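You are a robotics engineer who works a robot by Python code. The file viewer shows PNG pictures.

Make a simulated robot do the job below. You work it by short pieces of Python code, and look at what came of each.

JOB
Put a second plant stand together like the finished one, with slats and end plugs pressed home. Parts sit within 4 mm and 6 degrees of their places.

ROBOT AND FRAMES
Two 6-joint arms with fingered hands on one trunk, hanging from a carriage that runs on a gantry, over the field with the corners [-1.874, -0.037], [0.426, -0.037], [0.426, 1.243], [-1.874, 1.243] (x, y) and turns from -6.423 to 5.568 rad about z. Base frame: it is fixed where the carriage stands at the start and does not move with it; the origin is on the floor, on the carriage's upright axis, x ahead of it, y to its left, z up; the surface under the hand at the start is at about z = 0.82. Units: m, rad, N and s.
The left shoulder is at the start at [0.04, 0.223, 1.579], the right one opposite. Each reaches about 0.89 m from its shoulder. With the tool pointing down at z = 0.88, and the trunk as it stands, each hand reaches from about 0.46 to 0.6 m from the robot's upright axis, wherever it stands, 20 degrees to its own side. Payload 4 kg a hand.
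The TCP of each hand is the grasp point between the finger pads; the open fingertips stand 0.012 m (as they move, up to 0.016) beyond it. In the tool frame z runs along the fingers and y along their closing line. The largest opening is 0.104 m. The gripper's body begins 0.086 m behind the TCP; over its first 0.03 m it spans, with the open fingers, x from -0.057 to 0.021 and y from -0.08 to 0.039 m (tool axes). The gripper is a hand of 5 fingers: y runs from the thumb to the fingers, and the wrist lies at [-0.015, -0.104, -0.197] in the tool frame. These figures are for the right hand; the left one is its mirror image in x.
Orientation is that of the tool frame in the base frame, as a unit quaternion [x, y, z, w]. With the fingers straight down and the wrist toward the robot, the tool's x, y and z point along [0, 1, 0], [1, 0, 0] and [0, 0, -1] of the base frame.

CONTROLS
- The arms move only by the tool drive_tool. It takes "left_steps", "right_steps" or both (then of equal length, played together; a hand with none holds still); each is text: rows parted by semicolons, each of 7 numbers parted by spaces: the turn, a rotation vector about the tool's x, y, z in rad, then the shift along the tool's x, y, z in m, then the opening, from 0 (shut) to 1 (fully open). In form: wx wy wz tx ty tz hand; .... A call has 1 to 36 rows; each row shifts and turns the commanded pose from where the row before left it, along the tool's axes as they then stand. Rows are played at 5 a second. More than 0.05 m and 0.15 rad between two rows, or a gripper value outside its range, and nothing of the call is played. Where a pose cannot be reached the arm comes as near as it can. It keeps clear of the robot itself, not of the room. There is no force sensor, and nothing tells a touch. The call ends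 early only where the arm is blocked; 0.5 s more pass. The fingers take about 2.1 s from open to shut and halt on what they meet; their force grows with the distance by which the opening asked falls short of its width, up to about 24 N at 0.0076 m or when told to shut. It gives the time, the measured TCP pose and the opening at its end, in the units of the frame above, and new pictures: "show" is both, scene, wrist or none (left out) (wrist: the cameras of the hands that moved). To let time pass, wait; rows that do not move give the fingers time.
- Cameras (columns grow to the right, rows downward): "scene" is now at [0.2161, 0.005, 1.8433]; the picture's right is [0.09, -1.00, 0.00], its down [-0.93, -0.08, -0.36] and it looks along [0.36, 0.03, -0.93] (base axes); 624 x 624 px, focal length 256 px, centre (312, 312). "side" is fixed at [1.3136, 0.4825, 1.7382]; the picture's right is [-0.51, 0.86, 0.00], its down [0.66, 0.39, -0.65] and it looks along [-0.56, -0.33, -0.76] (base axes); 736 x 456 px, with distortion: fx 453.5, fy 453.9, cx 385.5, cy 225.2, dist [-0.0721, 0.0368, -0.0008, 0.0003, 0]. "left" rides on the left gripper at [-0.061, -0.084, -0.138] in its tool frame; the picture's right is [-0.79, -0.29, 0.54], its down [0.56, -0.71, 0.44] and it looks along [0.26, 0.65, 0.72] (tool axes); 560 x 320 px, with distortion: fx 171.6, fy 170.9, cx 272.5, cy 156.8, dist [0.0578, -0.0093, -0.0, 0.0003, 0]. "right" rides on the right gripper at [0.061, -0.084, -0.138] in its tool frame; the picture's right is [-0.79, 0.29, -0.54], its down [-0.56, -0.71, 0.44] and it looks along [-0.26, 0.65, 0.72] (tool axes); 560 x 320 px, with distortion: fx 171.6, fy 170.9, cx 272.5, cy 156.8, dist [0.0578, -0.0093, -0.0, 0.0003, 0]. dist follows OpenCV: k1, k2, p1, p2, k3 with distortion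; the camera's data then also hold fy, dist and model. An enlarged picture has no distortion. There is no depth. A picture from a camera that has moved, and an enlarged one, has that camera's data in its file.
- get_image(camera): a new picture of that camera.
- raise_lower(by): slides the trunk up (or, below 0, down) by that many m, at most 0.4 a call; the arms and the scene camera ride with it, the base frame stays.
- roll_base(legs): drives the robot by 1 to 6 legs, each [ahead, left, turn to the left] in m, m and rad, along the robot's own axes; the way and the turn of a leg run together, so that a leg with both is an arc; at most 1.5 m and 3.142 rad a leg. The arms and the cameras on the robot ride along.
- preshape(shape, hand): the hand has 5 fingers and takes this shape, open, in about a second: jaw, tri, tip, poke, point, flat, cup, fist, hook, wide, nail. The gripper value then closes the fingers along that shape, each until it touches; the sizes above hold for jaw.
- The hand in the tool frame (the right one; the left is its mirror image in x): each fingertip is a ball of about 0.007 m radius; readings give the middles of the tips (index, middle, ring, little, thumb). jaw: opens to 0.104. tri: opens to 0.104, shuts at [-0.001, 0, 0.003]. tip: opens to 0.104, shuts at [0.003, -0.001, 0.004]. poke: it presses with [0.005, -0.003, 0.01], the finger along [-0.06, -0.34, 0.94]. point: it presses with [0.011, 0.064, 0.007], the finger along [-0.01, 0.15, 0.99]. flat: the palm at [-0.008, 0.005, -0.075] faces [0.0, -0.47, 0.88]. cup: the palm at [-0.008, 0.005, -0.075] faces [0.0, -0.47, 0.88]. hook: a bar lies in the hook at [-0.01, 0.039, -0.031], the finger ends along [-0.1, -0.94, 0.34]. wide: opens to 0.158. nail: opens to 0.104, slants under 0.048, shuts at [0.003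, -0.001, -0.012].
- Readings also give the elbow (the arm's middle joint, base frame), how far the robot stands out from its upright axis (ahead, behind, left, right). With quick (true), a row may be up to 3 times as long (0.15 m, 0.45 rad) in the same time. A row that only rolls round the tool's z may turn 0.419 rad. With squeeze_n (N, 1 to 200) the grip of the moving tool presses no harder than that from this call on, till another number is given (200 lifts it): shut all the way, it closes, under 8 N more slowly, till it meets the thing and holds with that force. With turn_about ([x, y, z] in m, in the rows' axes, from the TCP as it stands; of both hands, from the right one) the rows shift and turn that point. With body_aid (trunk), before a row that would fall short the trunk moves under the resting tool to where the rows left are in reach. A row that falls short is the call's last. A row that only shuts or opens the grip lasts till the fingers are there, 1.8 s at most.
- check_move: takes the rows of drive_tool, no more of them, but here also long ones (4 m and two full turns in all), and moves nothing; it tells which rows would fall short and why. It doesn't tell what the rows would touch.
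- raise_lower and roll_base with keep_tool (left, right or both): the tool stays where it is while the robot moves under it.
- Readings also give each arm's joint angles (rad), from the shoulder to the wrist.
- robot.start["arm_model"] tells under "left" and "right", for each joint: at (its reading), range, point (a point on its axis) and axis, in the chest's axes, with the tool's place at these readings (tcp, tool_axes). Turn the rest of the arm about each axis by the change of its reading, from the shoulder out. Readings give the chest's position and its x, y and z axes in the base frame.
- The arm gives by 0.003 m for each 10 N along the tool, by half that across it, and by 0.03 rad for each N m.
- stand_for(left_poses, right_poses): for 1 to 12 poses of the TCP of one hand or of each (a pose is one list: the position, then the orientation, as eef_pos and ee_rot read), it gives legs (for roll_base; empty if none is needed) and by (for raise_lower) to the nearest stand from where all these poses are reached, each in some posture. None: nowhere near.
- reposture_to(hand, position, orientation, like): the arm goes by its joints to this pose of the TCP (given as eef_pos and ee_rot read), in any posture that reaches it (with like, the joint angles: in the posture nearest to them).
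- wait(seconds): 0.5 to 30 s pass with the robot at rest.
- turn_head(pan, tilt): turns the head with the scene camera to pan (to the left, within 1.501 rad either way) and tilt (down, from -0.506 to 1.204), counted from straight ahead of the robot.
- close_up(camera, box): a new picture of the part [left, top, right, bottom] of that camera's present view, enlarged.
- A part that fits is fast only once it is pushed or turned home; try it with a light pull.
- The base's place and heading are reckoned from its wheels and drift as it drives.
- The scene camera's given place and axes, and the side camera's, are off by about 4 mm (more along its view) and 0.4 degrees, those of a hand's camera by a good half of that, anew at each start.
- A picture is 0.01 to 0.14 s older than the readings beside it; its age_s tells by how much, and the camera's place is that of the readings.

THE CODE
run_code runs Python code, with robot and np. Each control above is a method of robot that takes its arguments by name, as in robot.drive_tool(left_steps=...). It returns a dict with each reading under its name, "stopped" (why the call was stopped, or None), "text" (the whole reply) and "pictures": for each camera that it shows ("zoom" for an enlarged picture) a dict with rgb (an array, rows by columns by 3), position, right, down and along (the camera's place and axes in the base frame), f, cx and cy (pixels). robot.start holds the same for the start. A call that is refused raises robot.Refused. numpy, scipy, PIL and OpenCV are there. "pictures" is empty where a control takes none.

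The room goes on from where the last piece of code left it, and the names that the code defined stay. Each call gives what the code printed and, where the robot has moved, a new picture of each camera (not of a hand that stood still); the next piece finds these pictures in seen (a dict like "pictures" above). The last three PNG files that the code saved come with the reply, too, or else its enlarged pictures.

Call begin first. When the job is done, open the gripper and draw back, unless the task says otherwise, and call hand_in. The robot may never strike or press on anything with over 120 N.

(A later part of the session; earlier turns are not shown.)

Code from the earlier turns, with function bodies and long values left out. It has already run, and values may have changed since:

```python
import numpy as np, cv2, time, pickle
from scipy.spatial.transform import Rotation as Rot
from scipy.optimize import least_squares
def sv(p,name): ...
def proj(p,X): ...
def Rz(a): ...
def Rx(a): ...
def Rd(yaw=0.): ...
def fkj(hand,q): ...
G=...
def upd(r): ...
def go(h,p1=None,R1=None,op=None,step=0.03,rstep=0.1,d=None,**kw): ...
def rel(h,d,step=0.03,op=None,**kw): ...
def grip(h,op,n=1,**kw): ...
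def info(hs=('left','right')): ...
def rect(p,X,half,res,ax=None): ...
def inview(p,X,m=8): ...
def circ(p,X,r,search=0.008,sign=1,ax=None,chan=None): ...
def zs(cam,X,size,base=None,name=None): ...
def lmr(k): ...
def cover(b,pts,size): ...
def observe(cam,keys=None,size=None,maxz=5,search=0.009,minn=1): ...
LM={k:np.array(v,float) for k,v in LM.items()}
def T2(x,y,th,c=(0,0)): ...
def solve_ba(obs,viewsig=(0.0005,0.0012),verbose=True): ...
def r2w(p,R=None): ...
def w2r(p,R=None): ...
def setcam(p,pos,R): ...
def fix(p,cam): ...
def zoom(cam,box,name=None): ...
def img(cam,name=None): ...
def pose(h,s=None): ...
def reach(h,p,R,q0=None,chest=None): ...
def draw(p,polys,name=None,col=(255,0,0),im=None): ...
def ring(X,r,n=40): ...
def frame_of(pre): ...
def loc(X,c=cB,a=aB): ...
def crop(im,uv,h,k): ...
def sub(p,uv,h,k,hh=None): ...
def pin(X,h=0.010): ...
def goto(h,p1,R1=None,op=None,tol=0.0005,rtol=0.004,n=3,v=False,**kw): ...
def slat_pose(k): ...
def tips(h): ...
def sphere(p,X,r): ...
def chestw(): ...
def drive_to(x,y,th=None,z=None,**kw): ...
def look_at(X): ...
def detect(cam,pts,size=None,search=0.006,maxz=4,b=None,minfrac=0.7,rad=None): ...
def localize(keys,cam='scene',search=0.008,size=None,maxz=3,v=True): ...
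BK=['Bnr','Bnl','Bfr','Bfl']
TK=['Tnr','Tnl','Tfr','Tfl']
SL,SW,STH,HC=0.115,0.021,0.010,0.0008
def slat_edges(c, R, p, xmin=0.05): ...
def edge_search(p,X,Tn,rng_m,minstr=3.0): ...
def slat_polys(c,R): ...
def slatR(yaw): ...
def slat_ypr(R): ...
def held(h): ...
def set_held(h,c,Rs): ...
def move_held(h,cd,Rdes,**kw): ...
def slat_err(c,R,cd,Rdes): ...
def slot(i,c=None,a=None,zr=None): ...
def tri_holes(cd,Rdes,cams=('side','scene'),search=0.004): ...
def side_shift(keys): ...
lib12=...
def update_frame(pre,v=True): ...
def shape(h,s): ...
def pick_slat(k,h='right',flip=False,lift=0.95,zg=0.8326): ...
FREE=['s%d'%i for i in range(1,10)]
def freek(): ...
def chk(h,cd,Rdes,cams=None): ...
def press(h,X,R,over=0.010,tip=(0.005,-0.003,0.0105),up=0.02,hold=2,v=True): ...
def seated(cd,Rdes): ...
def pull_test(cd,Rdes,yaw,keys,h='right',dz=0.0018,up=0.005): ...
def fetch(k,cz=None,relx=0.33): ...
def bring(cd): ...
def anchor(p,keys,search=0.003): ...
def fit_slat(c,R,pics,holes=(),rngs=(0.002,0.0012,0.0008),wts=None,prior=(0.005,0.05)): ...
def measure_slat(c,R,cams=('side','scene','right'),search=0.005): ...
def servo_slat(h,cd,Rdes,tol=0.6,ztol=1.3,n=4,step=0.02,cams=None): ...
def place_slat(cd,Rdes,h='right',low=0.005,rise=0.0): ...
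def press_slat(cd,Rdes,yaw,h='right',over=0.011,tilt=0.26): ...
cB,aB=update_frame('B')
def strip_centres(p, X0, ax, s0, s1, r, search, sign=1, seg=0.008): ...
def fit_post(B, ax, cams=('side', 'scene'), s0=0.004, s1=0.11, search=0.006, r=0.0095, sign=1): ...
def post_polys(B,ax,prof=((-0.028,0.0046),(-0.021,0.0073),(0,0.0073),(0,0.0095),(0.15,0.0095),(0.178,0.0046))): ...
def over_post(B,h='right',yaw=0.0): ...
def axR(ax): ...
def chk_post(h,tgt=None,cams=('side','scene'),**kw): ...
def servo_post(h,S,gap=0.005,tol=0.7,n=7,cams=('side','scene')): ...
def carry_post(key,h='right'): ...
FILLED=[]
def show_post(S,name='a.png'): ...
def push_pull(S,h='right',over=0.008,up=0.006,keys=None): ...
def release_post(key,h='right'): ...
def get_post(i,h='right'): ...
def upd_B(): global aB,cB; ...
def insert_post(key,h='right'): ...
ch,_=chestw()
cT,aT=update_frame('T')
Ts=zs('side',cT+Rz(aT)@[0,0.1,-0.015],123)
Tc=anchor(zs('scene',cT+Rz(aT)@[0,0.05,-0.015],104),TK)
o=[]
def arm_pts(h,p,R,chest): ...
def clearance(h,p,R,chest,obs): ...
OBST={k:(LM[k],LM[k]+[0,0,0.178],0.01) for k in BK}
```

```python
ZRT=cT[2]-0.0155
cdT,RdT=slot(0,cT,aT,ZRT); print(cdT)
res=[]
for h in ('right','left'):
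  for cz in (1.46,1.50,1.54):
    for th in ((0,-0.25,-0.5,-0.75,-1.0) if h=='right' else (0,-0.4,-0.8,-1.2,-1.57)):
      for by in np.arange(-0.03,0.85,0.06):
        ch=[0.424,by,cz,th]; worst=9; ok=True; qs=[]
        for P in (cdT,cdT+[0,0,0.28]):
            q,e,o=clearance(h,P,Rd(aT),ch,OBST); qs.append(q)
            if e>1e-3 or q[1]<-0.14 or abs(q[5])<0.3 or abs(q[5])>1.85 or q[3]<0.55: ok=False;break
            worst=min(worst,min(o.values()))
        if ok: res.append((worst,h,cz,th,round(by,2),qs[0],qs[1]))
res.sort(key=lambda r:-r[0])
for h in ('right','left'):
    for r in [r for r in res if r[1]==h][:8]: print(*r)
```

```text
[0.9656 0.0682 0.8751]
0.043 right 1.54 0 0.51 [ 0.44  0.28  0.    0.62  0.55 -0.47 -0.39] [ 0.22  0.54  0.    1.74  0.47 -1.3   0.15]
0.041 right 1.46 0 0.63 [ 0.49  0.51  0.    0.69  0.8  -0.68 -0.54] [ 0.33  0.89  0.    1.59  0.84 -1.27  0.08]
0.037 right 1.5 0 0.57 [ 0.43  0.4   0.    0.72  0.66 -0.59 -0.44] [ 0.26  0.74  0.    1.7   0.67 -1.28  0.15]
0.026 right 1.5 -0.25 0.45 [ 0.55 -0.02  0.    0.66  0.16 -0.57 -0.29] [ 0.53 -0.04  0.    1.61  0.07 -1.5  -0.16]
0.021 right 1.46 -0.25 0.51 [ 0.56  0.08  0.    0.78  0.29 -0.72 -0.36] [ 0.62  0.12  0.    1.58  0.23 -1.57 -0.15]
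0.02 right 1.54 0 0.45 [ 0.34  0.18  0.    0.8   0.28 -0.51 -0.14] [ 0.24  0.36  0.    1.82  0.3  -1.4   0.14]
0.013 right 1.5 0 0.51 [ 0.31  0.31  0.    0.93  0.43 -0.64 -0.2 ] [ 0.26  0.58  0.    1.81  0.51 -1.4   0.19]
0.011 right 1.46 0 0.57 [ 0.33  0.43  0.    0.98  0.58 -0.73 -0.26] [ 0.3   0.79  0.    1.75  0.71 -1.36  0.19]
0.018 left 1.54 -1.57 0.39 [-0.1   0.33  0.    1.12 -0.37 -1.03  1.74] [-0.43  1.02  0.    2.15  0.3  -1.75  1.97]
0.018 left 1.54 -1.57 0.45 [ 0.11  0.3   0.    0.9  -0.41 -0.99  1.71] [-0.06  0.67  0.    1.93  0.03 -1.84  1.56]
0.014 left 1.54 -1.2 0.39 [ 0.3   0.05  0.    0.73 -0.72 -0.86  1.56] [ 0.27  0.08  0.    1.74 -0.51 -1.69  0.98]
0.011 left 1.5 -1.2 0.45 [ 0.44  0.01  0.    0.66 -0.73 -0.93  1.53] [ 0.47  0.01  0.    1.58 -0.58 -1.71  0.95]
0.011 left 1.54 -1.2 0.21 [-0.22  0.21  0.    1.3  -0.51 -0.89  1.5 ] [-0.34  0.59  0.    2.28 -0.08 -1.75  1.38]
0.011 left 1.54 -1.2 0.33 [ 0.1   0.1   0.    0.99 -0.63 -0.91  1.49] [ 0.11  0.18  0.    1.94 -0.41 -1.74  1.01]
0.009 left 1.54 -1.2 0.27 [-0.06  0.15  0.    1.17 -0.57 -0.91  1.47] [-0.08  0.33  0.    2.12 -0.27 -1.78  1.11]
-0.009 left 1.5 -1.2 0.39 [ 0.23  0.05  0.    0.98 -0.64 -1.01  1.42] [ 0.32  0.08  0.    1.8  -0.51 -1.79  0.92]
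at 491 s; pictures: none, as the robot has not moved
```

```python
for by,cz in [(0.49,1.54),(0.51,1.53),(0.53,1.52),(0.55,1.51)]:
    ch=[0.424,by,cz,0]; print(by,cz)
    for dz in (0,0.02,0.05,0.1,0.2,0.28):
        q,e,o=clearance('right',cdT+[0,0,dz],Rd(aT),ch,OBST); k=min(o,key=o.get); print('   ',dz,q,e,k,o[k])
for s in (1,-1):
    out=[]
    for by in (0.42,0.47,0.51,0.56,0.6):
      for cz in (1.50,1.53):
        for yaw in (-0.9,-0.6,-0.3,0,0.3):
          for tilt in (0.15,0.26):
            ch=[0.424,by,cz,0]; R=Rd(yaw)@Rx(-tilt); P=cdT+RdT@[s*0.08,0,0]; w=9
            for dz in (0.0,0.05):
                q,e,o=clearance('right',P+[0,0,dz],R,ch,OBST); w=min(w,min(o.values()))
                if e>1e-3 or q[1]<-0.14 or abs(q[5])<0.25 or q[3]<0.55: w=-9
            out.append((w,by,cz,yaw,tilt,q))
    out.sort(key=lambda r:-r[0]); print('end',s)
    for r in out[:7]: print('  ',*r)
```

```text
0.49 1.54
    0 [ 0.4   0.25  0.    0.7   0.45 -0.49 -0.29] 0.0 Bfr 0.034
    0.02 [ 0.33  0.26  0.    0.86  0.39 -0.57 -0.2 ] 0.0 Bfr 0.035
    0.05 [ 0.27  0.28  0.    1.04  0.36 -0.69 -0.13] 0.0 Bfr 0.044
    0.1 [ 0.21  0.32  0.    1.26  0.33 -0.85 -0.04] 0.0 Bfr 0.068
    0.2 [ 0.19  0.4   0.    1.59  0.36 -1.13  0.08] 0.0001 Fshelf 0.102
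    0.28 [ 0.23  0.48  0.    1.77  0.41 -1.34  0.15] 0.0 Bfr 0.139
0.51 1.53
    0 [ 0.4   0.29  0.    0.72  0.5  -0.52 -0.32] 0.0 Bfr 0.033
    0.02 [ 0.34  0.3   0.    0.87  0.45 -0.6  -0.23] 0.0 Bfr 0.035
    0.05 [ 0.28  0.32  0.    1.05  0.41 -0.71 -0.15] 0.0 Bfr 0.044
    0.1 [ 0.22  0.36  0.    1.27  0.39 -0.86 -0.06] 0.0 Bfr 0.067
    0.2 [ 0.19  0.46  0.    1.58  0.42 -1.13  0.08] 0.0 Fshelf 0.102
    0.28 [ 0.23  0.55  0.    1.76  0.48 -1.33  0.16] 0.0 Bfr 0.141
0.53 1.52
    0 [ 0.4   0.32  0.    0.73  0.55 -0.55 -0.36] 0.0 Bfr 0.034
    0.02 [ 0.34  0.34  0.    0.88  0.5  -0.62 -0.27] 0.0 Bfr 0.035
    0.05 [ 0.28  0.36  0.    1.05  0.46 -0.73 -0.18] 0.0 Bfr 0.044
    0.1 [ 0.23  0.41  0.    1.27  0.44 -0.87 -0.07] 0.0 Bfr 0.067
    0.2 [ 0.2   0.52  0.    1.58  0.48 -1.13  0.07] 0.0 Fshelf 0.102
    0.28 [ 0.24  0.62  0.    1.74  0.54 -1.31  0.16] 0.0 Bfr 0.143
0.55 1.51
    0 [ 0.41  0.36  0.    0.73  0.61 -0.57 -0.39] 0.0 Bfr 0.035
    0.02 [ 0.35  0.38  0.    0.88  0.56 -0.65 -0.3 ] 0.0 Bfr 0.036
    0.05 [ 0.29  0.4   0.    1.05  0.52 -0.74 -0.2 ] 0.0 Bfr 0.045
    0.1 [ 0.24  0.45  0.    1.26  0.5  -0.88 -0.09] 0.0001 Bfr 0.067
    0.2 [ 0.21  0.57  0.    1.56  0.53 -1.13  0.06] 0.0 Fshelf 0.102
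    0.28 [ 0.25  0.68  0.    1.72  0.61 -1.3   0.16] 0.0 Bfr 0.146
end 1
   0.05 0.56 1.53 0.3 0.15 [ 0.26  0.38  0.    1.07  0.91 -0.7  -0.78]
   0.045 0.47 1.53 0 0.15 [ 0.15  0.11  0.    1.23  0.16 -0.58 -0.07]
   0.045 0.51 1.5 0 0.15 [ 0.13  0.21  0.    1.33  0.26 -0.67 -0.08]
   0.045 0.51 1.53 0 0.15 [ 0.16  0.19  0.    1.2   0.28 -0.58 -0.13]
   0.045 0.56 1.5 0 0.15 [ 0.15  0.31  0.    1.27  0.42 -0.65 -0.15]
   0.045 0.56 1.53 0 0.15 [ 0.19  0.29  0.    1.14  0.46 -0.56 -0.23]
   0.045 0.6 1.5 0 0.15 [ 0.19  0.39  0.    1.2   0.56 -0.63 -0.24]
end -1
   -0.0 0.42 1.5 0 0.15 [ 0.13  0.36  0.    1.28  0.48 -0.64 -0.17]
   -0.0 0.42 1.53 0 0.15 [ 0.17  0.33  0.    1.15  0.53 -0.56 -0.26]
   -0.0 0.47 1.5 0 0.15 [ 0.18  0.45  0.    1.17  0.67 -0.61 -0.3 ]
   -0.0 0.47 1.53 0 0.15 [ 0.23  0.42  0.    1.03  0.73 -0.54 -0.42]
   -0.0 0.51 1.5 0 0.15 [ 0.24  0.51  0.    1.05  0.83 -0.6  -0.44]
   -0.001 0.42 1.5 0 0.26 [ 0.08  0.36  0.    1.29  0.53 -0.49 -0.21]
   -0.001 0.42 1.53 0 0.26 [ 0.12  0.34  0.    1.16  0.61 -0.42 -0.33]
at 491 s; pictures: none, as the robot has not moved
```

```python
out=[]
for off in (0.05,0.065,0.08):
  out=[]
  for by in (0.36,0.42,0.47,0.51):
    for yaw in (-0.3,-0.15,0,0.15):
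      for roll in (0,-0.1,-0.2):
        for tilt in (0.1,0.2):
            ch=[0.424,by,1.53,0]; R=Rx(roll)@Rd(yaw)@Rx(-tilt); P=cdT+RdT@[-off,0,0.008]; w=9
            for dz in (0.0,0.05):
                q,e,o=clearance('right',P+[0,0,dz],R,ch,OBST); k=min(o,key=o.get)
                if o[k]<w: w=o[k]; kk=k
                if e>1e-3 or q[1]<-0.14 or abs(q[5])<0.25 or q[3]<0.55: w=-9
            out.append((w,kk,by,yaw,roll,tilt,q))
  out.sort(key=lambda r:-r[0]); print('off',off)
  for r in out[:4]: print('  ',*r)
print(RdT@[1,0,0],Rd(0)@Rx(-0.2)@[0,-0.104,-0.197])
```

```text
off 0.05
   0.032 Fshelf 0.51 0.15 -0.1 0.1 [ 0.27  0.44  0.    1.01  0.74 -0.64 -0.6 ]
   0.031 Fshelf 0.51 0 0 0.1 [ 0.26  0.44  0.    1.01  0.71 -0.61 -0.4 ]
   0.029 Fshelf 0.51 0 0 0.2 [ 0.21  0.45  0.    1.05  0.81 -0.5  -0.47]
   0.027 Fshelf 0.51 0.15 -0.1 0.2 [ 0.23  0.46  0.    1.04  0.89 -0.55 -0.7 ]
off 0.065
   0.033 Fshelf 0.51 0.15 -0.2 0.1 [ 0.27  0.42  0.    1.01  0.61 -0.6  -0.57]
   0.032 Bfr 0.51 0 -0.1 0.1 [ 0.26  0.42  0.    1.01  0.58 -0.57 -0.37]
   0.029 Bfr 0.51 -0.15 0 0.1 [ 0.26  0.42  0.    1.    0.53 -0.56 -0.15]
   0.028 Fshelf 0.51 0.15 -0.2 0.2 [ 0.22  0.45  0.    1.04  0.76 -0.51 -0.67]
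off 0.08
   0.024 Bfr 0.51 0 -0.2 0.1 [ 0.26  0.41  0.    0.99  0.44 -0.52 -0.33]
   0.021 Bfr 0.51 -0.15 -0.1 0.1 [ 0.26  0.41  0.    0.97  0.39 -0.51 -0.11]
   0.02 Bfr 0.51 -0.3 0 0.1 [ 0.26  0.41  0.    0.96  0.33 -0.52  0.11]
   0.018 Fshelf 0.47 0.15 -0.2 0.1 [ 0.23  0.39  0.    1.08  0.52 -0.62 -0.49]
[0.0631 0.998  0.    ] [-0.1411  0.      0.1724]
at 491 s; pictures: none, as the robot has not moved
```

```python
def park(z=1.14,relx=0.42,rely=-0.28):
    p,R=pose('right'); 
    if p[2]<z-0.005: go('right',[p[0],p[1],z],step=0.02)
    ch,_=chestw(); go('right',[ch[0]+relx,ch[1]+rely,z],Rd(0))
def fetch(k,cz=1.55,relx=0.40,lift=1.15):
    park(1.16 if lift<1.18 else lift+0.01)
    c,a=slat_pose(k)
    drive_to(c[0]-relx,c[1]+0.28,0); drive_to(c[0]-relx,c[1]+0.28,0,z=cz); look_at(c+[0.1,0.1,0])
    localize(freek()+G.anch,maxz=2)
    ok=pick_slat(k,lift=0.93); print('picked',ok)
    if ok:
        FREE.remove(k); p,R=pose('right'); go('right',[p[0],p[1],lift],Rd(0),step=0.025)
    return ok
print(FREE); fetch('s5'); info(); sv(G.pics[0],'a.png')
```

```text
['s5', 's6', 's7', 's8', 's9']
localize ['s5L', 's6L', 's6R', 's7R', 's8L', 's8R', 's9R', 'Tnr', 'Tnl', 'Tfr', 'Tfl'] shift mm [-1.  -0.2] rot 0.0003 res max 1.08 off [-0.0007  0.0005  0.0004]
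grip 0.0381 [-0.0007  0.      0.0031] [0.8299 0.8306 0.8313]
lifted [ 0.6  0.6 -4.3] [24.5  1.  -0.5] siL siR riR fit 0.16 open 0.0297
picked True
left [0.2815 0.4899 1.0421] ypr [ 0.02 -0.16  0.16] open 0.1038 jaw q [-0.6   0.48  0.    2.14  0.19 -0.86  0.33]
right [ 0.3716 -0.1498  1.1506] ypr [ 0.02 -0.24  0.41] open 0.026 tri q [-0.16  0.06  0.    2.3   0.05 -1.49  0.05]
base [-0.0273, 0.1296, 0.003] chest [-0.0274, 0.1291, 1.5502] head [-0.347, 1.171] t 508.0
at 508 s; pictures: scene, right, left, side, a.png
```

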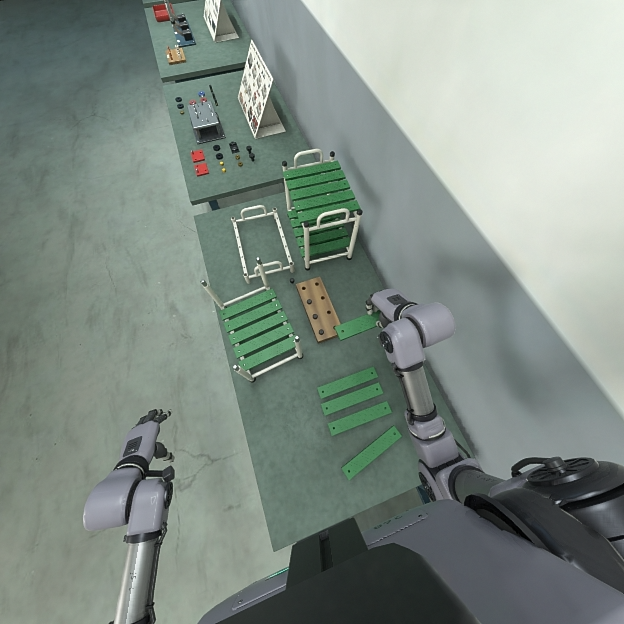

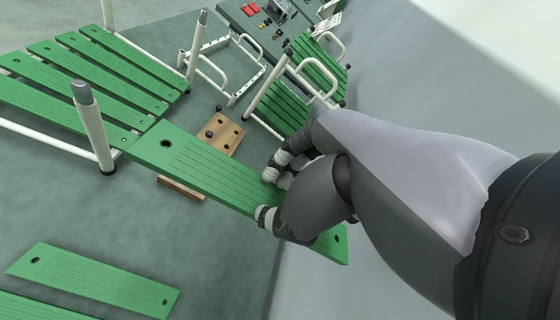

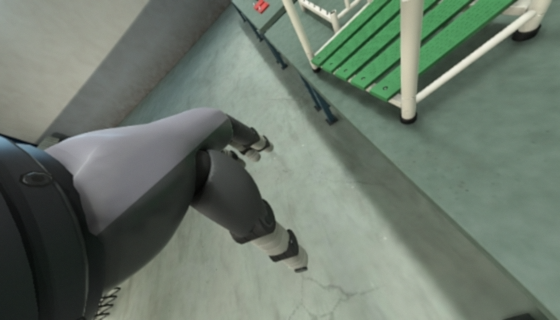

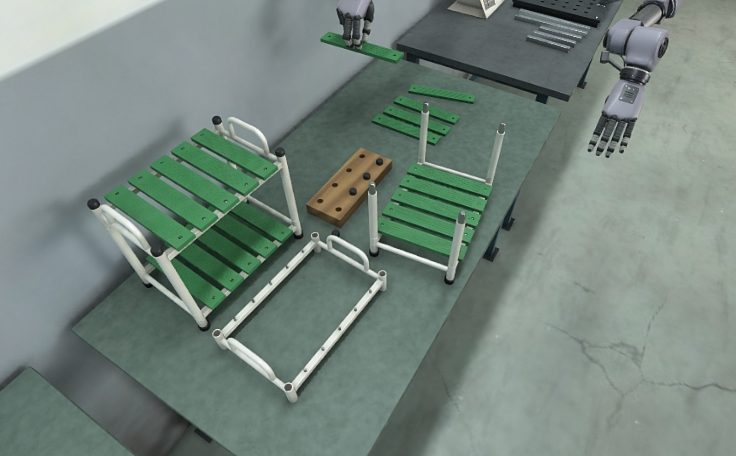

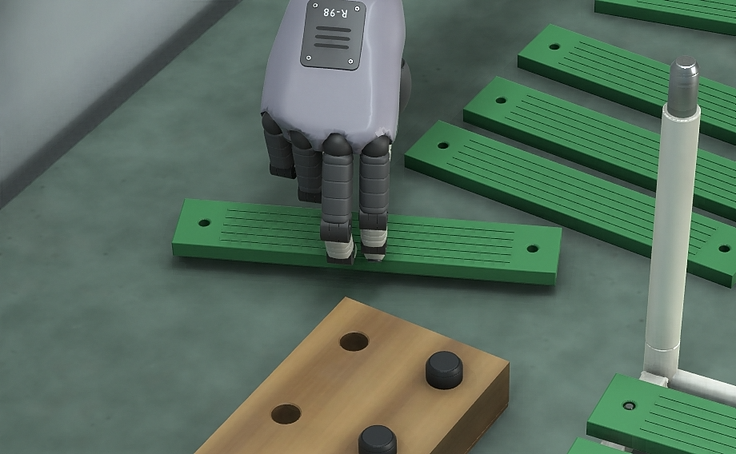

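```python
go('right',[0.365,-0.15,0.86],Rd(0)@Rx(-0.015),step=0.03); print(G.s['right_opening'])
c0,R0_=held('right'); c1,R1=measure_slat(c0,R0_,('side','right'),search=0.007); set_held('right',c1,R1); print(c1,slat_ypr(R1),G.got,G.m,G.inh[0]*1e3,G.s['right_opening'])
move_held('right',np.array([c1[0],c1[1],0.8312]),slatR(0),step=0.006)
grip('right',0.52); rel('right',[0,0,0.03],step=0.01)
def remeasure(k,c,R):
    c,R=measure_slat(c,R,('side','scene'),search=0.007)
    D=detect('side',{'sL':c+R@[0.1,0,0]-[0,0,c[2]-0.83],'sR':c+R@[-0.1,0,0]-[0,0,c[2]-0.83]},search=0.006,minfrac=0.5,rad=0.0036)
    LM[k+'L'],LM[k+'R']=D['sL']['X'],D['sR']['X']; print(k,LM[k+'L'],LM[k+'R'],np.linalg.norm(LM[k+'L']-LM[k+'R']))
remeasure('s5',np.array([c1[0],c1[1],0.8308]),slatR(0)); FREE.append('s5'); sv(G.pics[0],'a.png')
```

```text
0.026
[ 0.3652 -0.1496  0.8503] [ 1.9061  1.4546 -1.2675] siL siR riL riR 0.1698220700488383 [1.0854 0.8484 8.6919] 0.026
s5 [ 0.3705 -0.0516  0.8293] [ 0.3642 -0.2502  0.8307] 0.19875874484943776
at 514 s; pictures: scene, right, side, a.png
```

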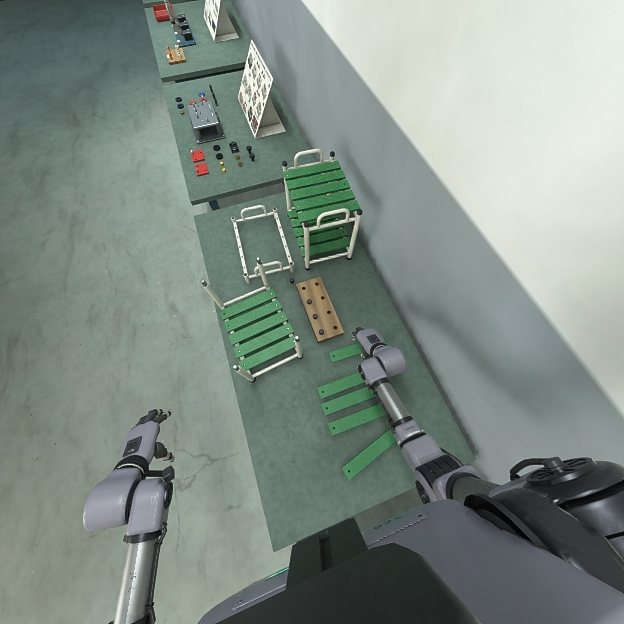

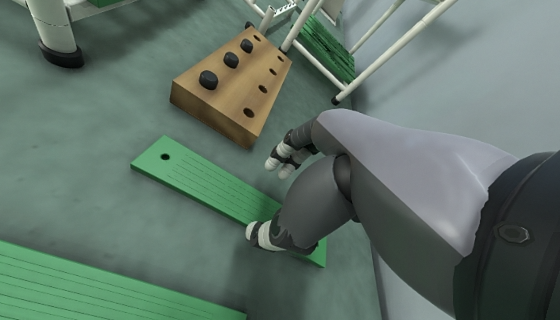

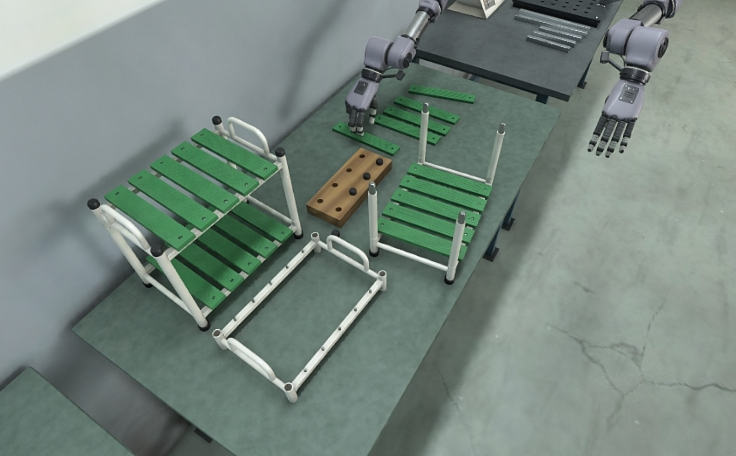

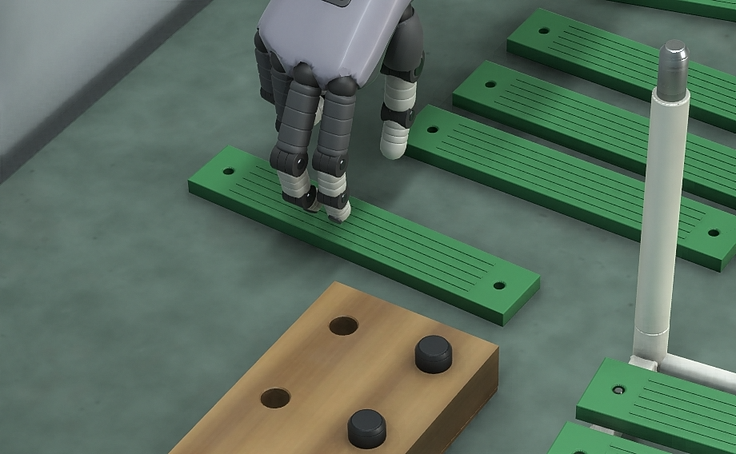

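```python
for s in 'LR': LM['s5'+s][2]=0.83
D=detect('side',{k:LM[k] for k in ('s5L','s5R')},search=0.004,minfrac=0.5,rad=0.0036)
for k in D: LM[k]=D[k]['X']
print(LM['s5L'],LM['s5R'],np.linalg.norm(LM['s5L']-LM['s5R']))
lib12=lib12.replace("zg=0.8326","zg=0.8318").replace("if len(G.got)<2 or not 0.027<G.s[h+'_opening']<0.041 or np.linalg.norm(c1-c0)>0.008: return False","set_held(h,c1,R1); print('in hand',(G.inh[0]*1e3).round(1))\n    if len(G.got)<6 or not 0.0305<G.s[h+'_opening']<0.041 or np.linalg.norm(c1-c0)>0.008 or G.inh[0][2]>0.0058: return False")
exec(lib12)
ok=pick_slat('s5',lift=0.93); print(ok); sv(G.pics[0],'a.png')
```

```text
[ 0.3712 -0.0511  0.83  ] [ 0.3634 -0.2508  0.83  ] 0.19984036620498832
grip 0.0298 [ 0.0009 -0.0007  0.0018] [0.8272 0.8283 0.829 ]
lifted [-1.9 -0.4  1. ] [-2.1  0.1 -0.5] siL siR riL riR fit 0.19 open 0.0292
in hand [ 0.2 -2.8 -0.1]
False
at 518 s; pictures: scene, right, side, a.png
```

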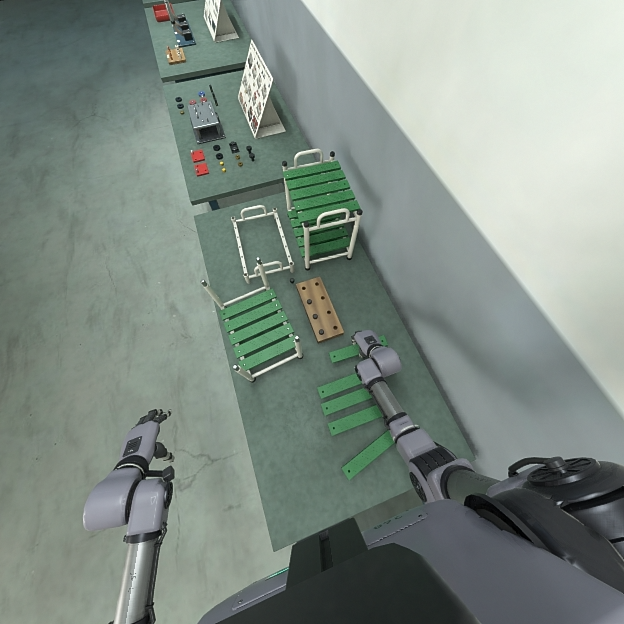

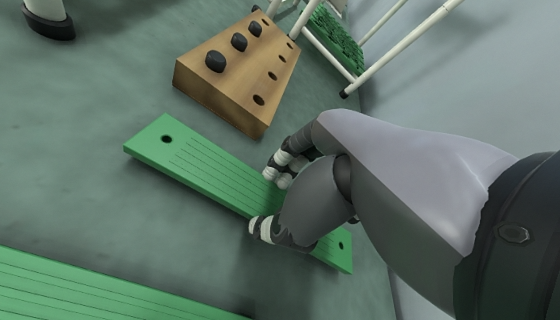

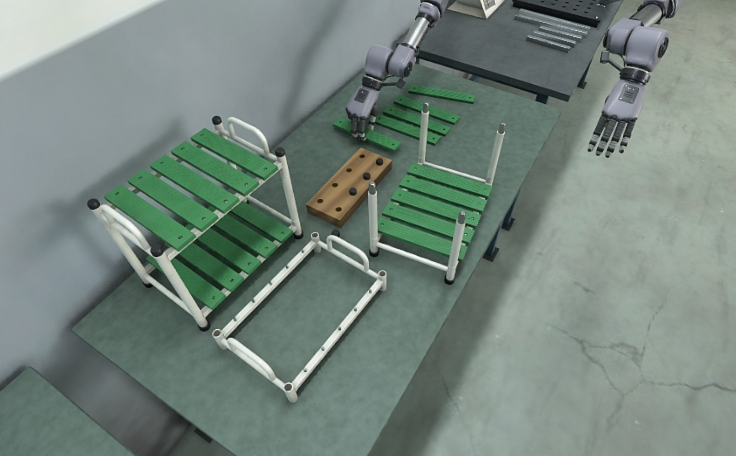

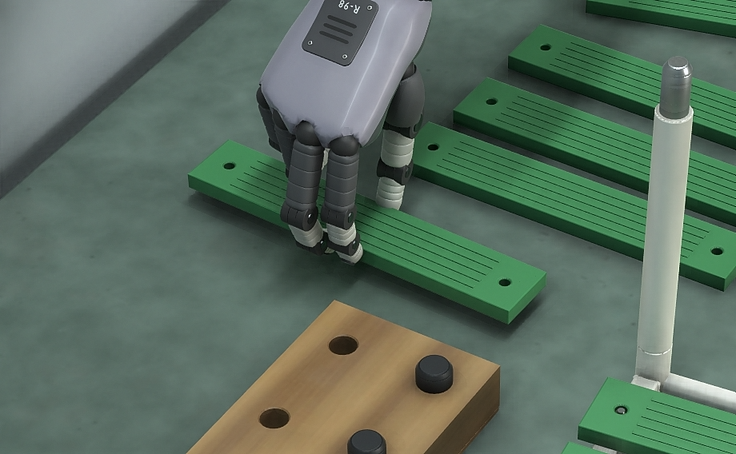

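```python
lib12=lib12.replace("0.0305<","0.027<"); exec(lib12); FREE.remove('s5')
p,R=pose('right'); go('right',[p[0],p[1],0.93],step=0.02); go('right',[p[0],p[1],1.16],Rd(0),step=0.025); print(G.s['right_opening'])
ch,_=chestw(); drive_to(ch[0],0.51,0); drive_to(0.42,0.51,0); drive_to(0.42,0.51,0,z=1.53); info()
look_at(cdT); G.anch=TK; localize(TK,maxz=2)
move_held('right',cdT+[0,0.02,0.27],RdT); move_held('right',cdT+[0,0,0.12],RdT,step=0.02)
chk('right',cdT+[0,0,0.12],RdT); info('right')
z=zs('side',LM['Bfr']+[0,0,0.2],200,None,'a.png')
```

```text
0.0291
left [0.7292 0.8744 1.0222] ypr [ 0.18 -0.16  0.16] open 0.1038 jaw q [-0.6   0.47  0.    2.14  0.19 -0.86  0.33]
right [0.8145 0.2351 1.1403] ypr [-0.3   0.32 -0.16] open 0.0292 tri q [-0.15  0.04  0.    2.32  0.02 -1.53  0.03]
base [0.4219, 0.5099, 0.005] chest [0.42, 0.5117, 1.5307] head [-0.347, 1.171] t 528.5
localize ['Tfr', 'Tfl'] shift mm [0.6 0.6] rot 0.0001 res max 0.12 off [-0.0001  0.001   0.0005]
  L [ 1.9 -1.5 -1. ] R [-2.5 -1.1 -2.2] roll 0.3 siL scL riL riR fit 0.16 jump [-1.5  0.9 -1.9]
right [0.9696 0.0656 0.9954] ypr [-3.79 -1.12  0.36] open 0.0286 tri q [ 0.22  0.39  0.    1.31  0.4  -0.88 -0.04]
base [0.4219, 0.5099, 0.005] chest [0.42, 0.5117, 1.5307] head [-0.682, 1.005] t 534.3
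at 534 s; pictures: scene, right, left, side, a.png
```

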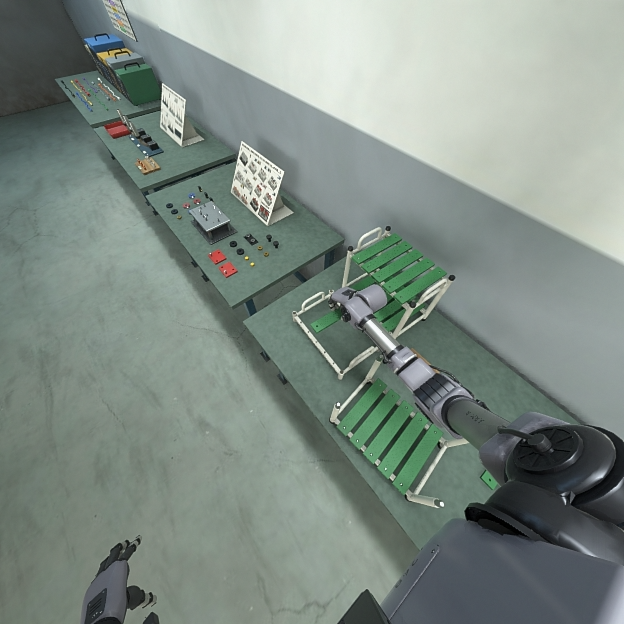

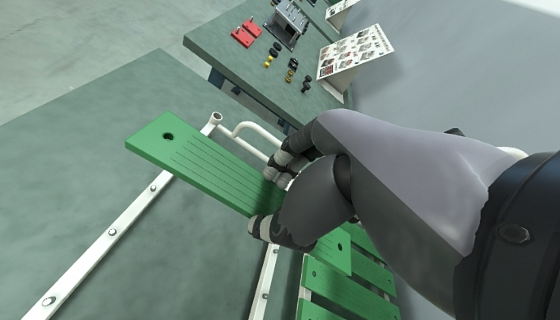

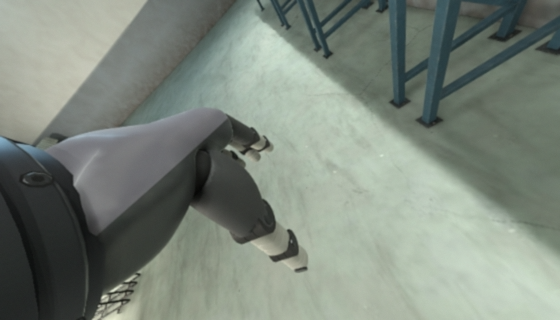

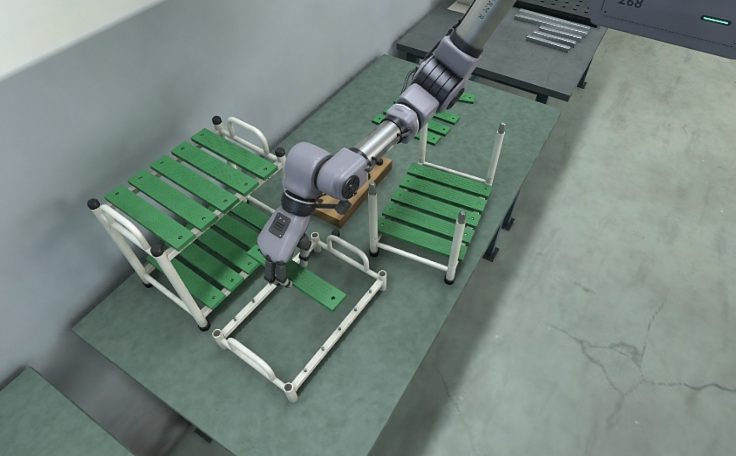

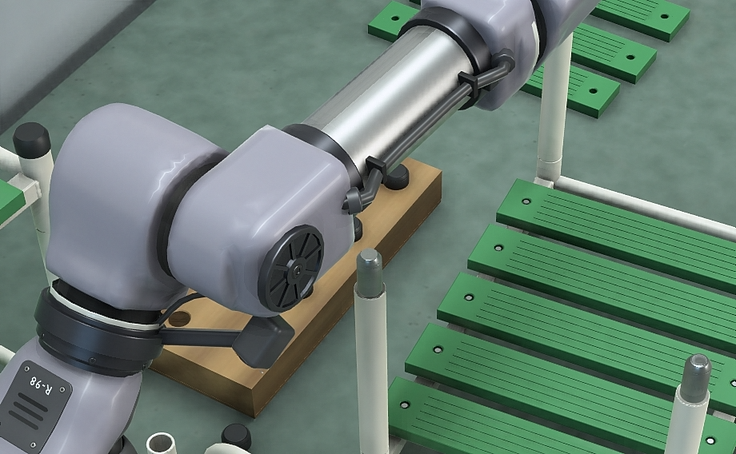

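```python
move_held('right',cdT+[0,0,0.04],RdT,step=0.015)
z=zs('side',LM['Bfr']+[0,0,0.2],200,None,'b.png')
ok=servo_slat('right',cdT+[0,0,0.013],RdT,tol=0.8,n=6); print(ok); info('right')
c,R=held('right'); draw(G.pics[0],slat_polys(c,R),'a.png'); draw(G.pics[-1],slat_polys(c+G.w,R),'c.png');
```

```text
L [-1.3  0.1  2. ] R [ 2.2 -0.1  0.7] roll 0.0 siL siR scL riL riR fit 0.19 jump [ 1.1 -1.4  1.2]
  L [0.3 0.7 1.6] R [ 0.7  0.7 -0. ] roll 0.1 siL siR scL riL riR fit 0.21 jump [-0.2  0.7 -0.7]
  L [-0.6 -0.3 -0.5] R [-0.7 -0.3 -0.4] roll 0.2 siL siR scL riL riR fit 0.19 jump [-0.7  0.3  0. ]
True
right [0.9691 0.067  0.8891] ypr [-3.29 -1.3  -0.12] open 0.0285 tri q [ 0.39  0.3   0.    0.77  0.5  -0.54 -0.31]
base [0.4219, 0.5099, 0.005] chest [0.42, 0.5117, 1.5307] head [-0.682, 1.005] t 537.7
at 538 s; pictures: scene, right, side, b.png, a.png, c.png
```

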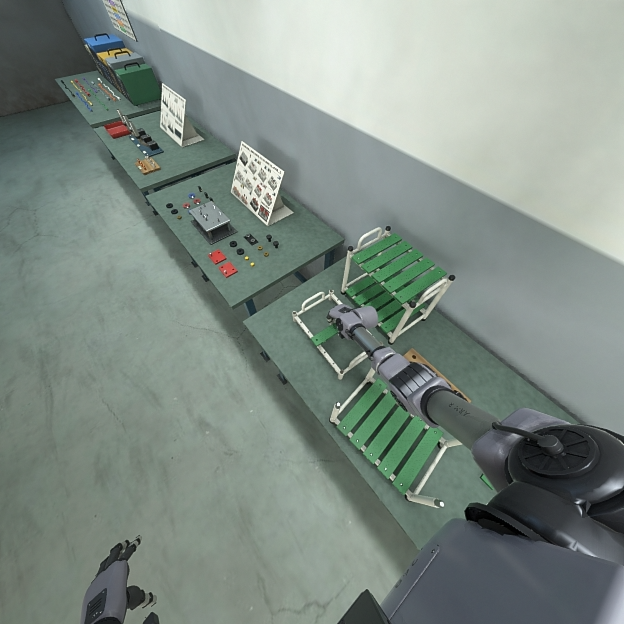

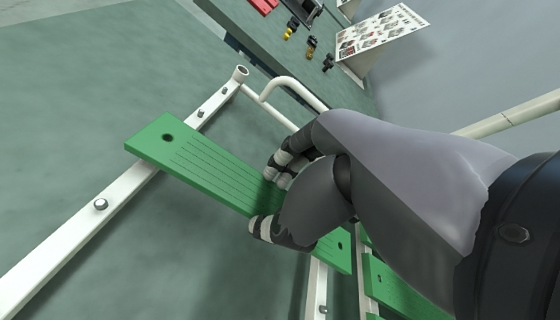

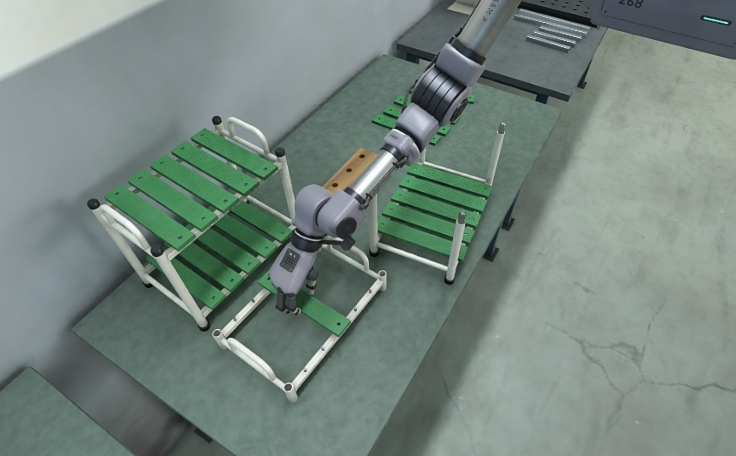

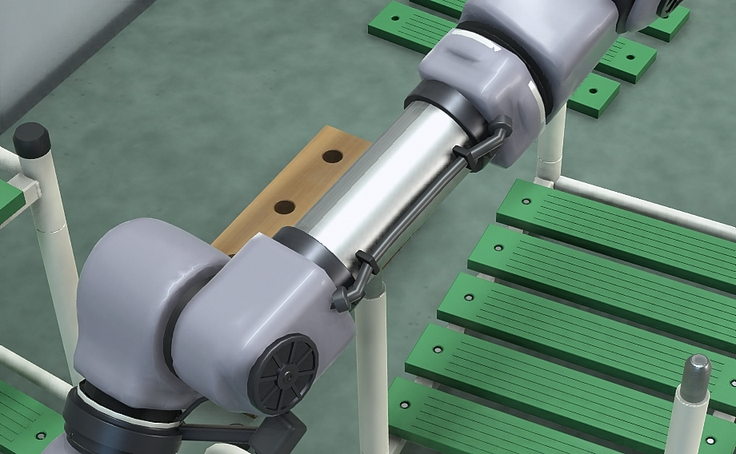

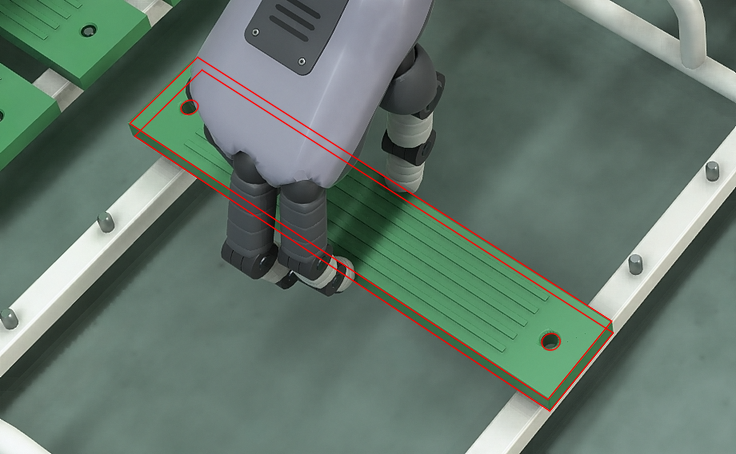

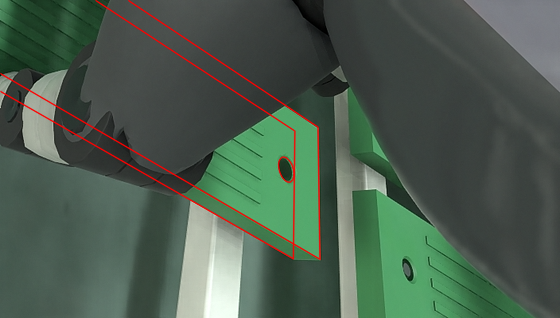

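```python
rel('right',[0.0003,0.0001,-0.009],step=0.003); e=chk('right',cdT,RdT)
if max(np.linalg.norm(x[:2]) for x in e)<2 and max(x[2] for x in e)<7:
    grip('right',0.46); rel('right',[0,0,0.045],step=0.008)
    go('right',cdT+[-0.01,0.05,0.07],Rd(aT),step=0.015)
    ok=seated(cdT,RdT); sv(G.pics[0],'a.png')
    if ok:
        shape('right','poke'); G.op['right']=0.0; grip('right',0.0)
        for off,yaw,tilt in ((0.08,0.0,0.15),(-0.065,-0.12,0.12)):
            R=Rd(yaw)@Rx(-tilt); tip=np.array([0.0053,-0.0015,0.0035])-0.007*R[2]
            press('right',cdT+RdT@[off,0,-0.0005],R,over=0.012,tip=tip)
        go('right',cdT+[-0.01,0.05,0.07],Rd(aT),step=0.015)
        seated(cdT,RdT); cT,aT=update_frame('T')
```

```text
L [-0.5  0.4  3.8] R [-0.3  0.4  4. ] roll -0.2 siL siR scL riL riR fit 0.14 jump [-1.2 -0.4  0.4]
seated? {'sL': array([-0.5, -0. ]), 'sR': array([-0.4,  0.2])}
  press dev [ 4.   1.2 -2.1] F~33 tip [0.0046, -0.0051, 0.0014] []
  press dev [ 6.6 -1.3 -1. ] F~37 tip [0.0044, -0.0056, 0.0008] ['right hand out of reach, approached as far as the arm can: row 7 (row 7: the arm is stretched; short by 0.003 m and 0.0 rad)']
seated? {'sL': array([ 0.2, -0.4]), 'sR': array([ 0.2, -0.2])}
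frame T ['Tnl', 'Tfr', 'Tfl'] moved [ 0.3 -0.3] -0.0002 res 0.16
at 557 s; pictures: scene, right, side, a.png
```

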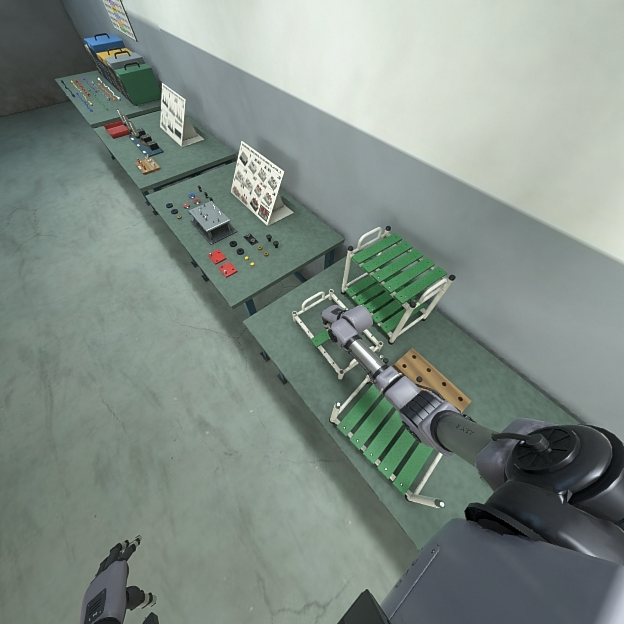

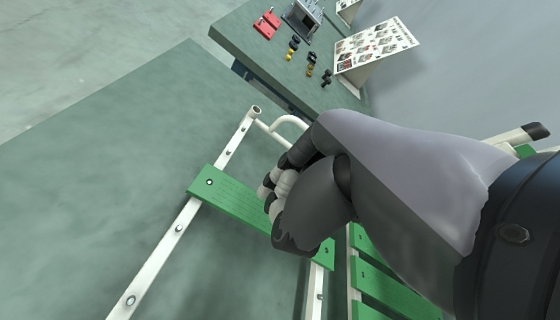

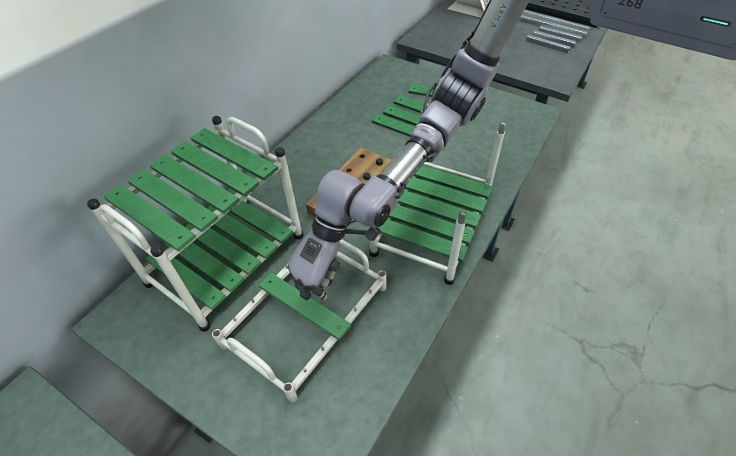

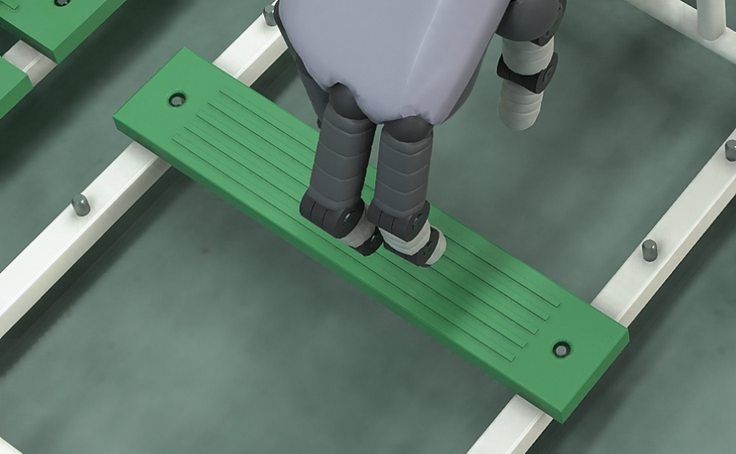

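```python
lib16 = r'''
SOCK={'nr':np.array([-0.16,-0.1,0]),'nl':np.array([-0.16,0.1,0]),'fr':np.array([0.16,-0.1,0]),'fl':np.array([0.16,0.1,0])}
def measure_T(c,R,cams=('side','scene'),search=0.008,holes=True):
    loc_={'T'+k:v for k,v in SOCK.items()}
    if holes: loc_.update({'sL':np.array([0,0.1,-0.0055-HC]),'sR':np.array([0,-0.1,-0.0055-HC])})
    pts={k:c+R@v for k,v in loc_.items()}; ob=[]; pics=[]
    for cam in cams:
        b=img(cam)
        for box,ks in cover(b,pts,{'scene':150,'side':230}.get(cam,200)):
            p=zoom(cam,box); pics.append(p)
            if cam=='scene': anchor(p,G.anch)
            for k in ks:
                d=circ(p,pts[k],lmr(k),search if k[0]=='T' else min(search,0.005),ax=(-R[:,1],-R[:,0]))
                if d['ok'] and d['frac']>(0.7 if k[0]=='T' else 0.6) and inview(p,d['X']): ob.append((p,k,d['uv']))
    def res(x):
        R2=Rot.from_rotvec(x[3:]).as_matrix()@R; out=[x[:3]/0.005,x[3:]/0.03]
        for p,k,uv in ob:
            X=c+x[:3]+R2@loc_[k]; out.append((proj(p,X)[0]-uv)*((X-p['position'])@p['along'])/p['f']/(0.00015 if k[0]=='T' else 0.0004))
        return np.concatenate(out)
    f=least_squares(res,np.zeros(6),loss='soft_l1',x_scale=[1e-3]*3+[1e-2]*3)
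    G.pics=pics; G.got=' '.join(p['cam'][:2]+k for p,k,uv in ob); G.m=np.abs(f.fun[6:]).max()*0.15 if len(ob) else 9; G.n=len(ob)
    return c+f.x[:3],Rot.from_rotvec(f.x[3:]).as_matrix()@R
def chk_T(cd=None,Rdes=None,h='right',**kw):
    c0,R0_=held(h); c,R=measure_T(c0,R0_,**kw)
    if G.n>=4: set_held(h,c,R)
    print('T',c,'ypr',Rot.from_matrix(R).as_euler('ZYX',degrees=True).round(2),G.got,'res %.2f'%G.m,'jump',((c-c0)*1e3).round(1),'open',G.s[h+'_opening'])
    if cd is not None:
        e=np.array([((c+R@(v-[0,0,0.06]))-(cd+Rdes@(v-[0,0,0.06])))*1e3 for v in SOCK.values()]); print('   ',{k:x.round(1).tolist() for k,x in zip(SOCK,e)}); return e
'''
open('/workdir/lib16.py','w').write(lib16); exec(lib16)
SB=[]
pts={}
for i in range(-2,3):
    c,R=slot(i)
    for s,n in ((1,'L'),(-1,'R')): pts['sB%d%s'%(i+2,n)]=c+R@[s*0.1,0,-HC]
D=detect('side',pts,search=0.003,minfrac=0.5,rad=0.0036,size=130)
for k in D: LM[k]=D[k]['X']; SB.append(k)
print(SB); G.anch=SB+freek()
cdT,RdT=slot(0,cT,aT,ZRT)
shape('right','tri'); Rg=Rd(aT)@Rx(-0.015)
goto('right',cdT+[0,0,0.035],Rg,op=0.6,n=2,tol=0.001,step=0.015)
goto('right',cdT+[0,0,-0.003],Rg,n=2,tol=0.0008,step=0.01); print(pose('right')[0]-cdT)
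grip('right',0,squeeze_n=200); info('right'); print(G.s['right_fingertips'])
set_held('right',cT,Rz(aT)); chk_T()
rel('right',[0,0,0.010],step=0.002); chk_T(); upd(robot.wait(seconds=3)); chk_T(); info('right')
w=zs('right',pose('right')[0],200,None,'a.png')
```

```text
['sB0L', 'sB1L', 'sB2L', 'sB3L']
[ 0.0002 -0.0006 -0.0023]
right [0.9648 0.0666 0.8729] ypr [-3.53 -1.07 -0.37] open 0.0317 tri q [ 0.42  0.29  0.    0.67  0.54 -0.48 -0.36]
base [0.4219, 0.5099, 0.005] chest [0.4195, 0.5105, 1.5296] head [-0.682, 1.005] t 563.8
[[0.0088, 0.0253, 0.0046], [-0.0105, 0.0247, 0.0048], [-0.0258, -0.0071, -0.0614], [-0.0421, -0.0089, -0.0662], [-0.0009, -0.0264, 0.0031]]
T [0.9659 0.0678 0.8809] ypr [-3.62  0.06 -0.  ] siTnl siTfr sisL sisR siTfl scTnr scTnl scTfr scTfl scsL res 0.41 jump [-0.  -0.   0.3] open 0.0317
T [0.9624 0.0692 0.8813] ypr [-3.58  0.1  -0.01] siTnl siTfr sisL sisR siTfl scTnr scTnl scTfr scTfl res 1.87 jump [-3.4 -0.8 -8.2] open 0.0315
T [0.9623 0.0692 0.881 ] ypr [-3.59  0.12 -0.02] siTnl siTfr sisL sisR siTfl scTnr scTnl scTfr scTfl res 1.93 jump [ 0.2 -0.1 -0.1] open 0.0315
right [0.9645 0.0689 0.8813] ypr [-3.53 -1.06 -0.21] open 0.0315 tri q [ 0.38  0.3   0.    0.76  0.5  -0.53 -0.31]
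base [0.4219, 0.5099, 0.005] chest [0.4193, 0.5106, 1.5296] head [-0.682, 1.005] t 568.1
at 568 s; pictures: scene, right, side, a.png
```

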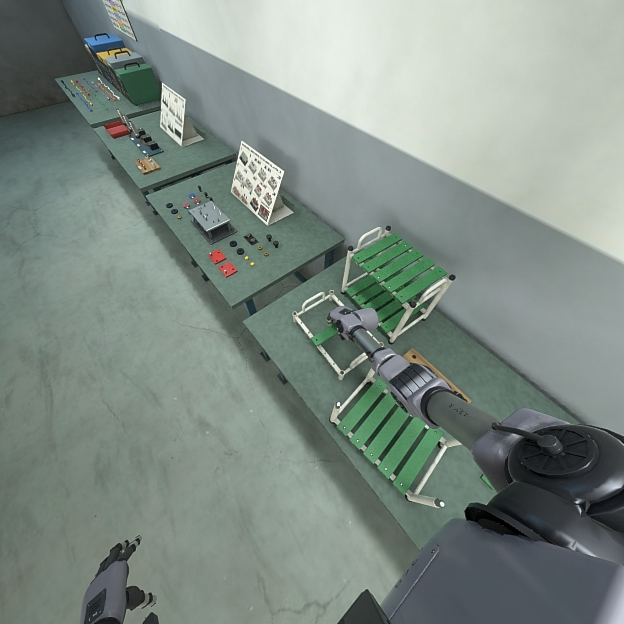

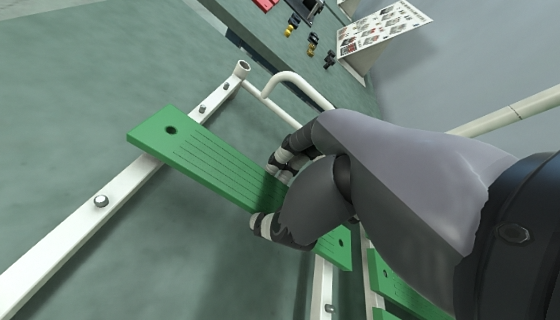

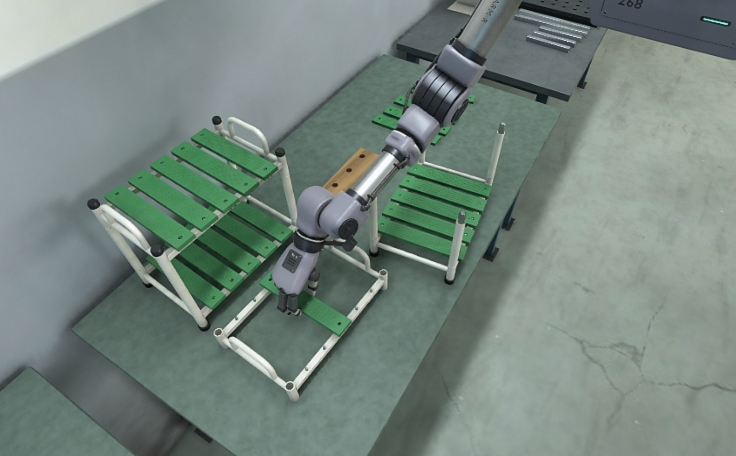

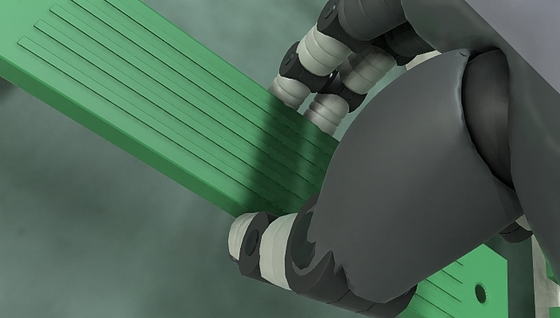

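```python
cT,aT=update_frame('T'); cdT,RdT=slot(0,cT,aT,ZRT)
set_held('right',cdT+[0,0,0.008],RdT); e=chk('right',cdT,RdT)
sv(G.pics[0],'a.png'); sv(G.pics[-2],'b.png')
```

```text
frame T ['Tnl', 'Tfr', 'Tfl'] moved [-3.6  1.5] 0.0010 res 0.13
  L [ 1.8  0.1 13.2] R [0.3 0.3 6.7] roll 0.7 siL siR scL riL riR fit 0.17 jump [ 1.2 -0.1  2. ]
at 568 s; pictures: a.png, b.png
```

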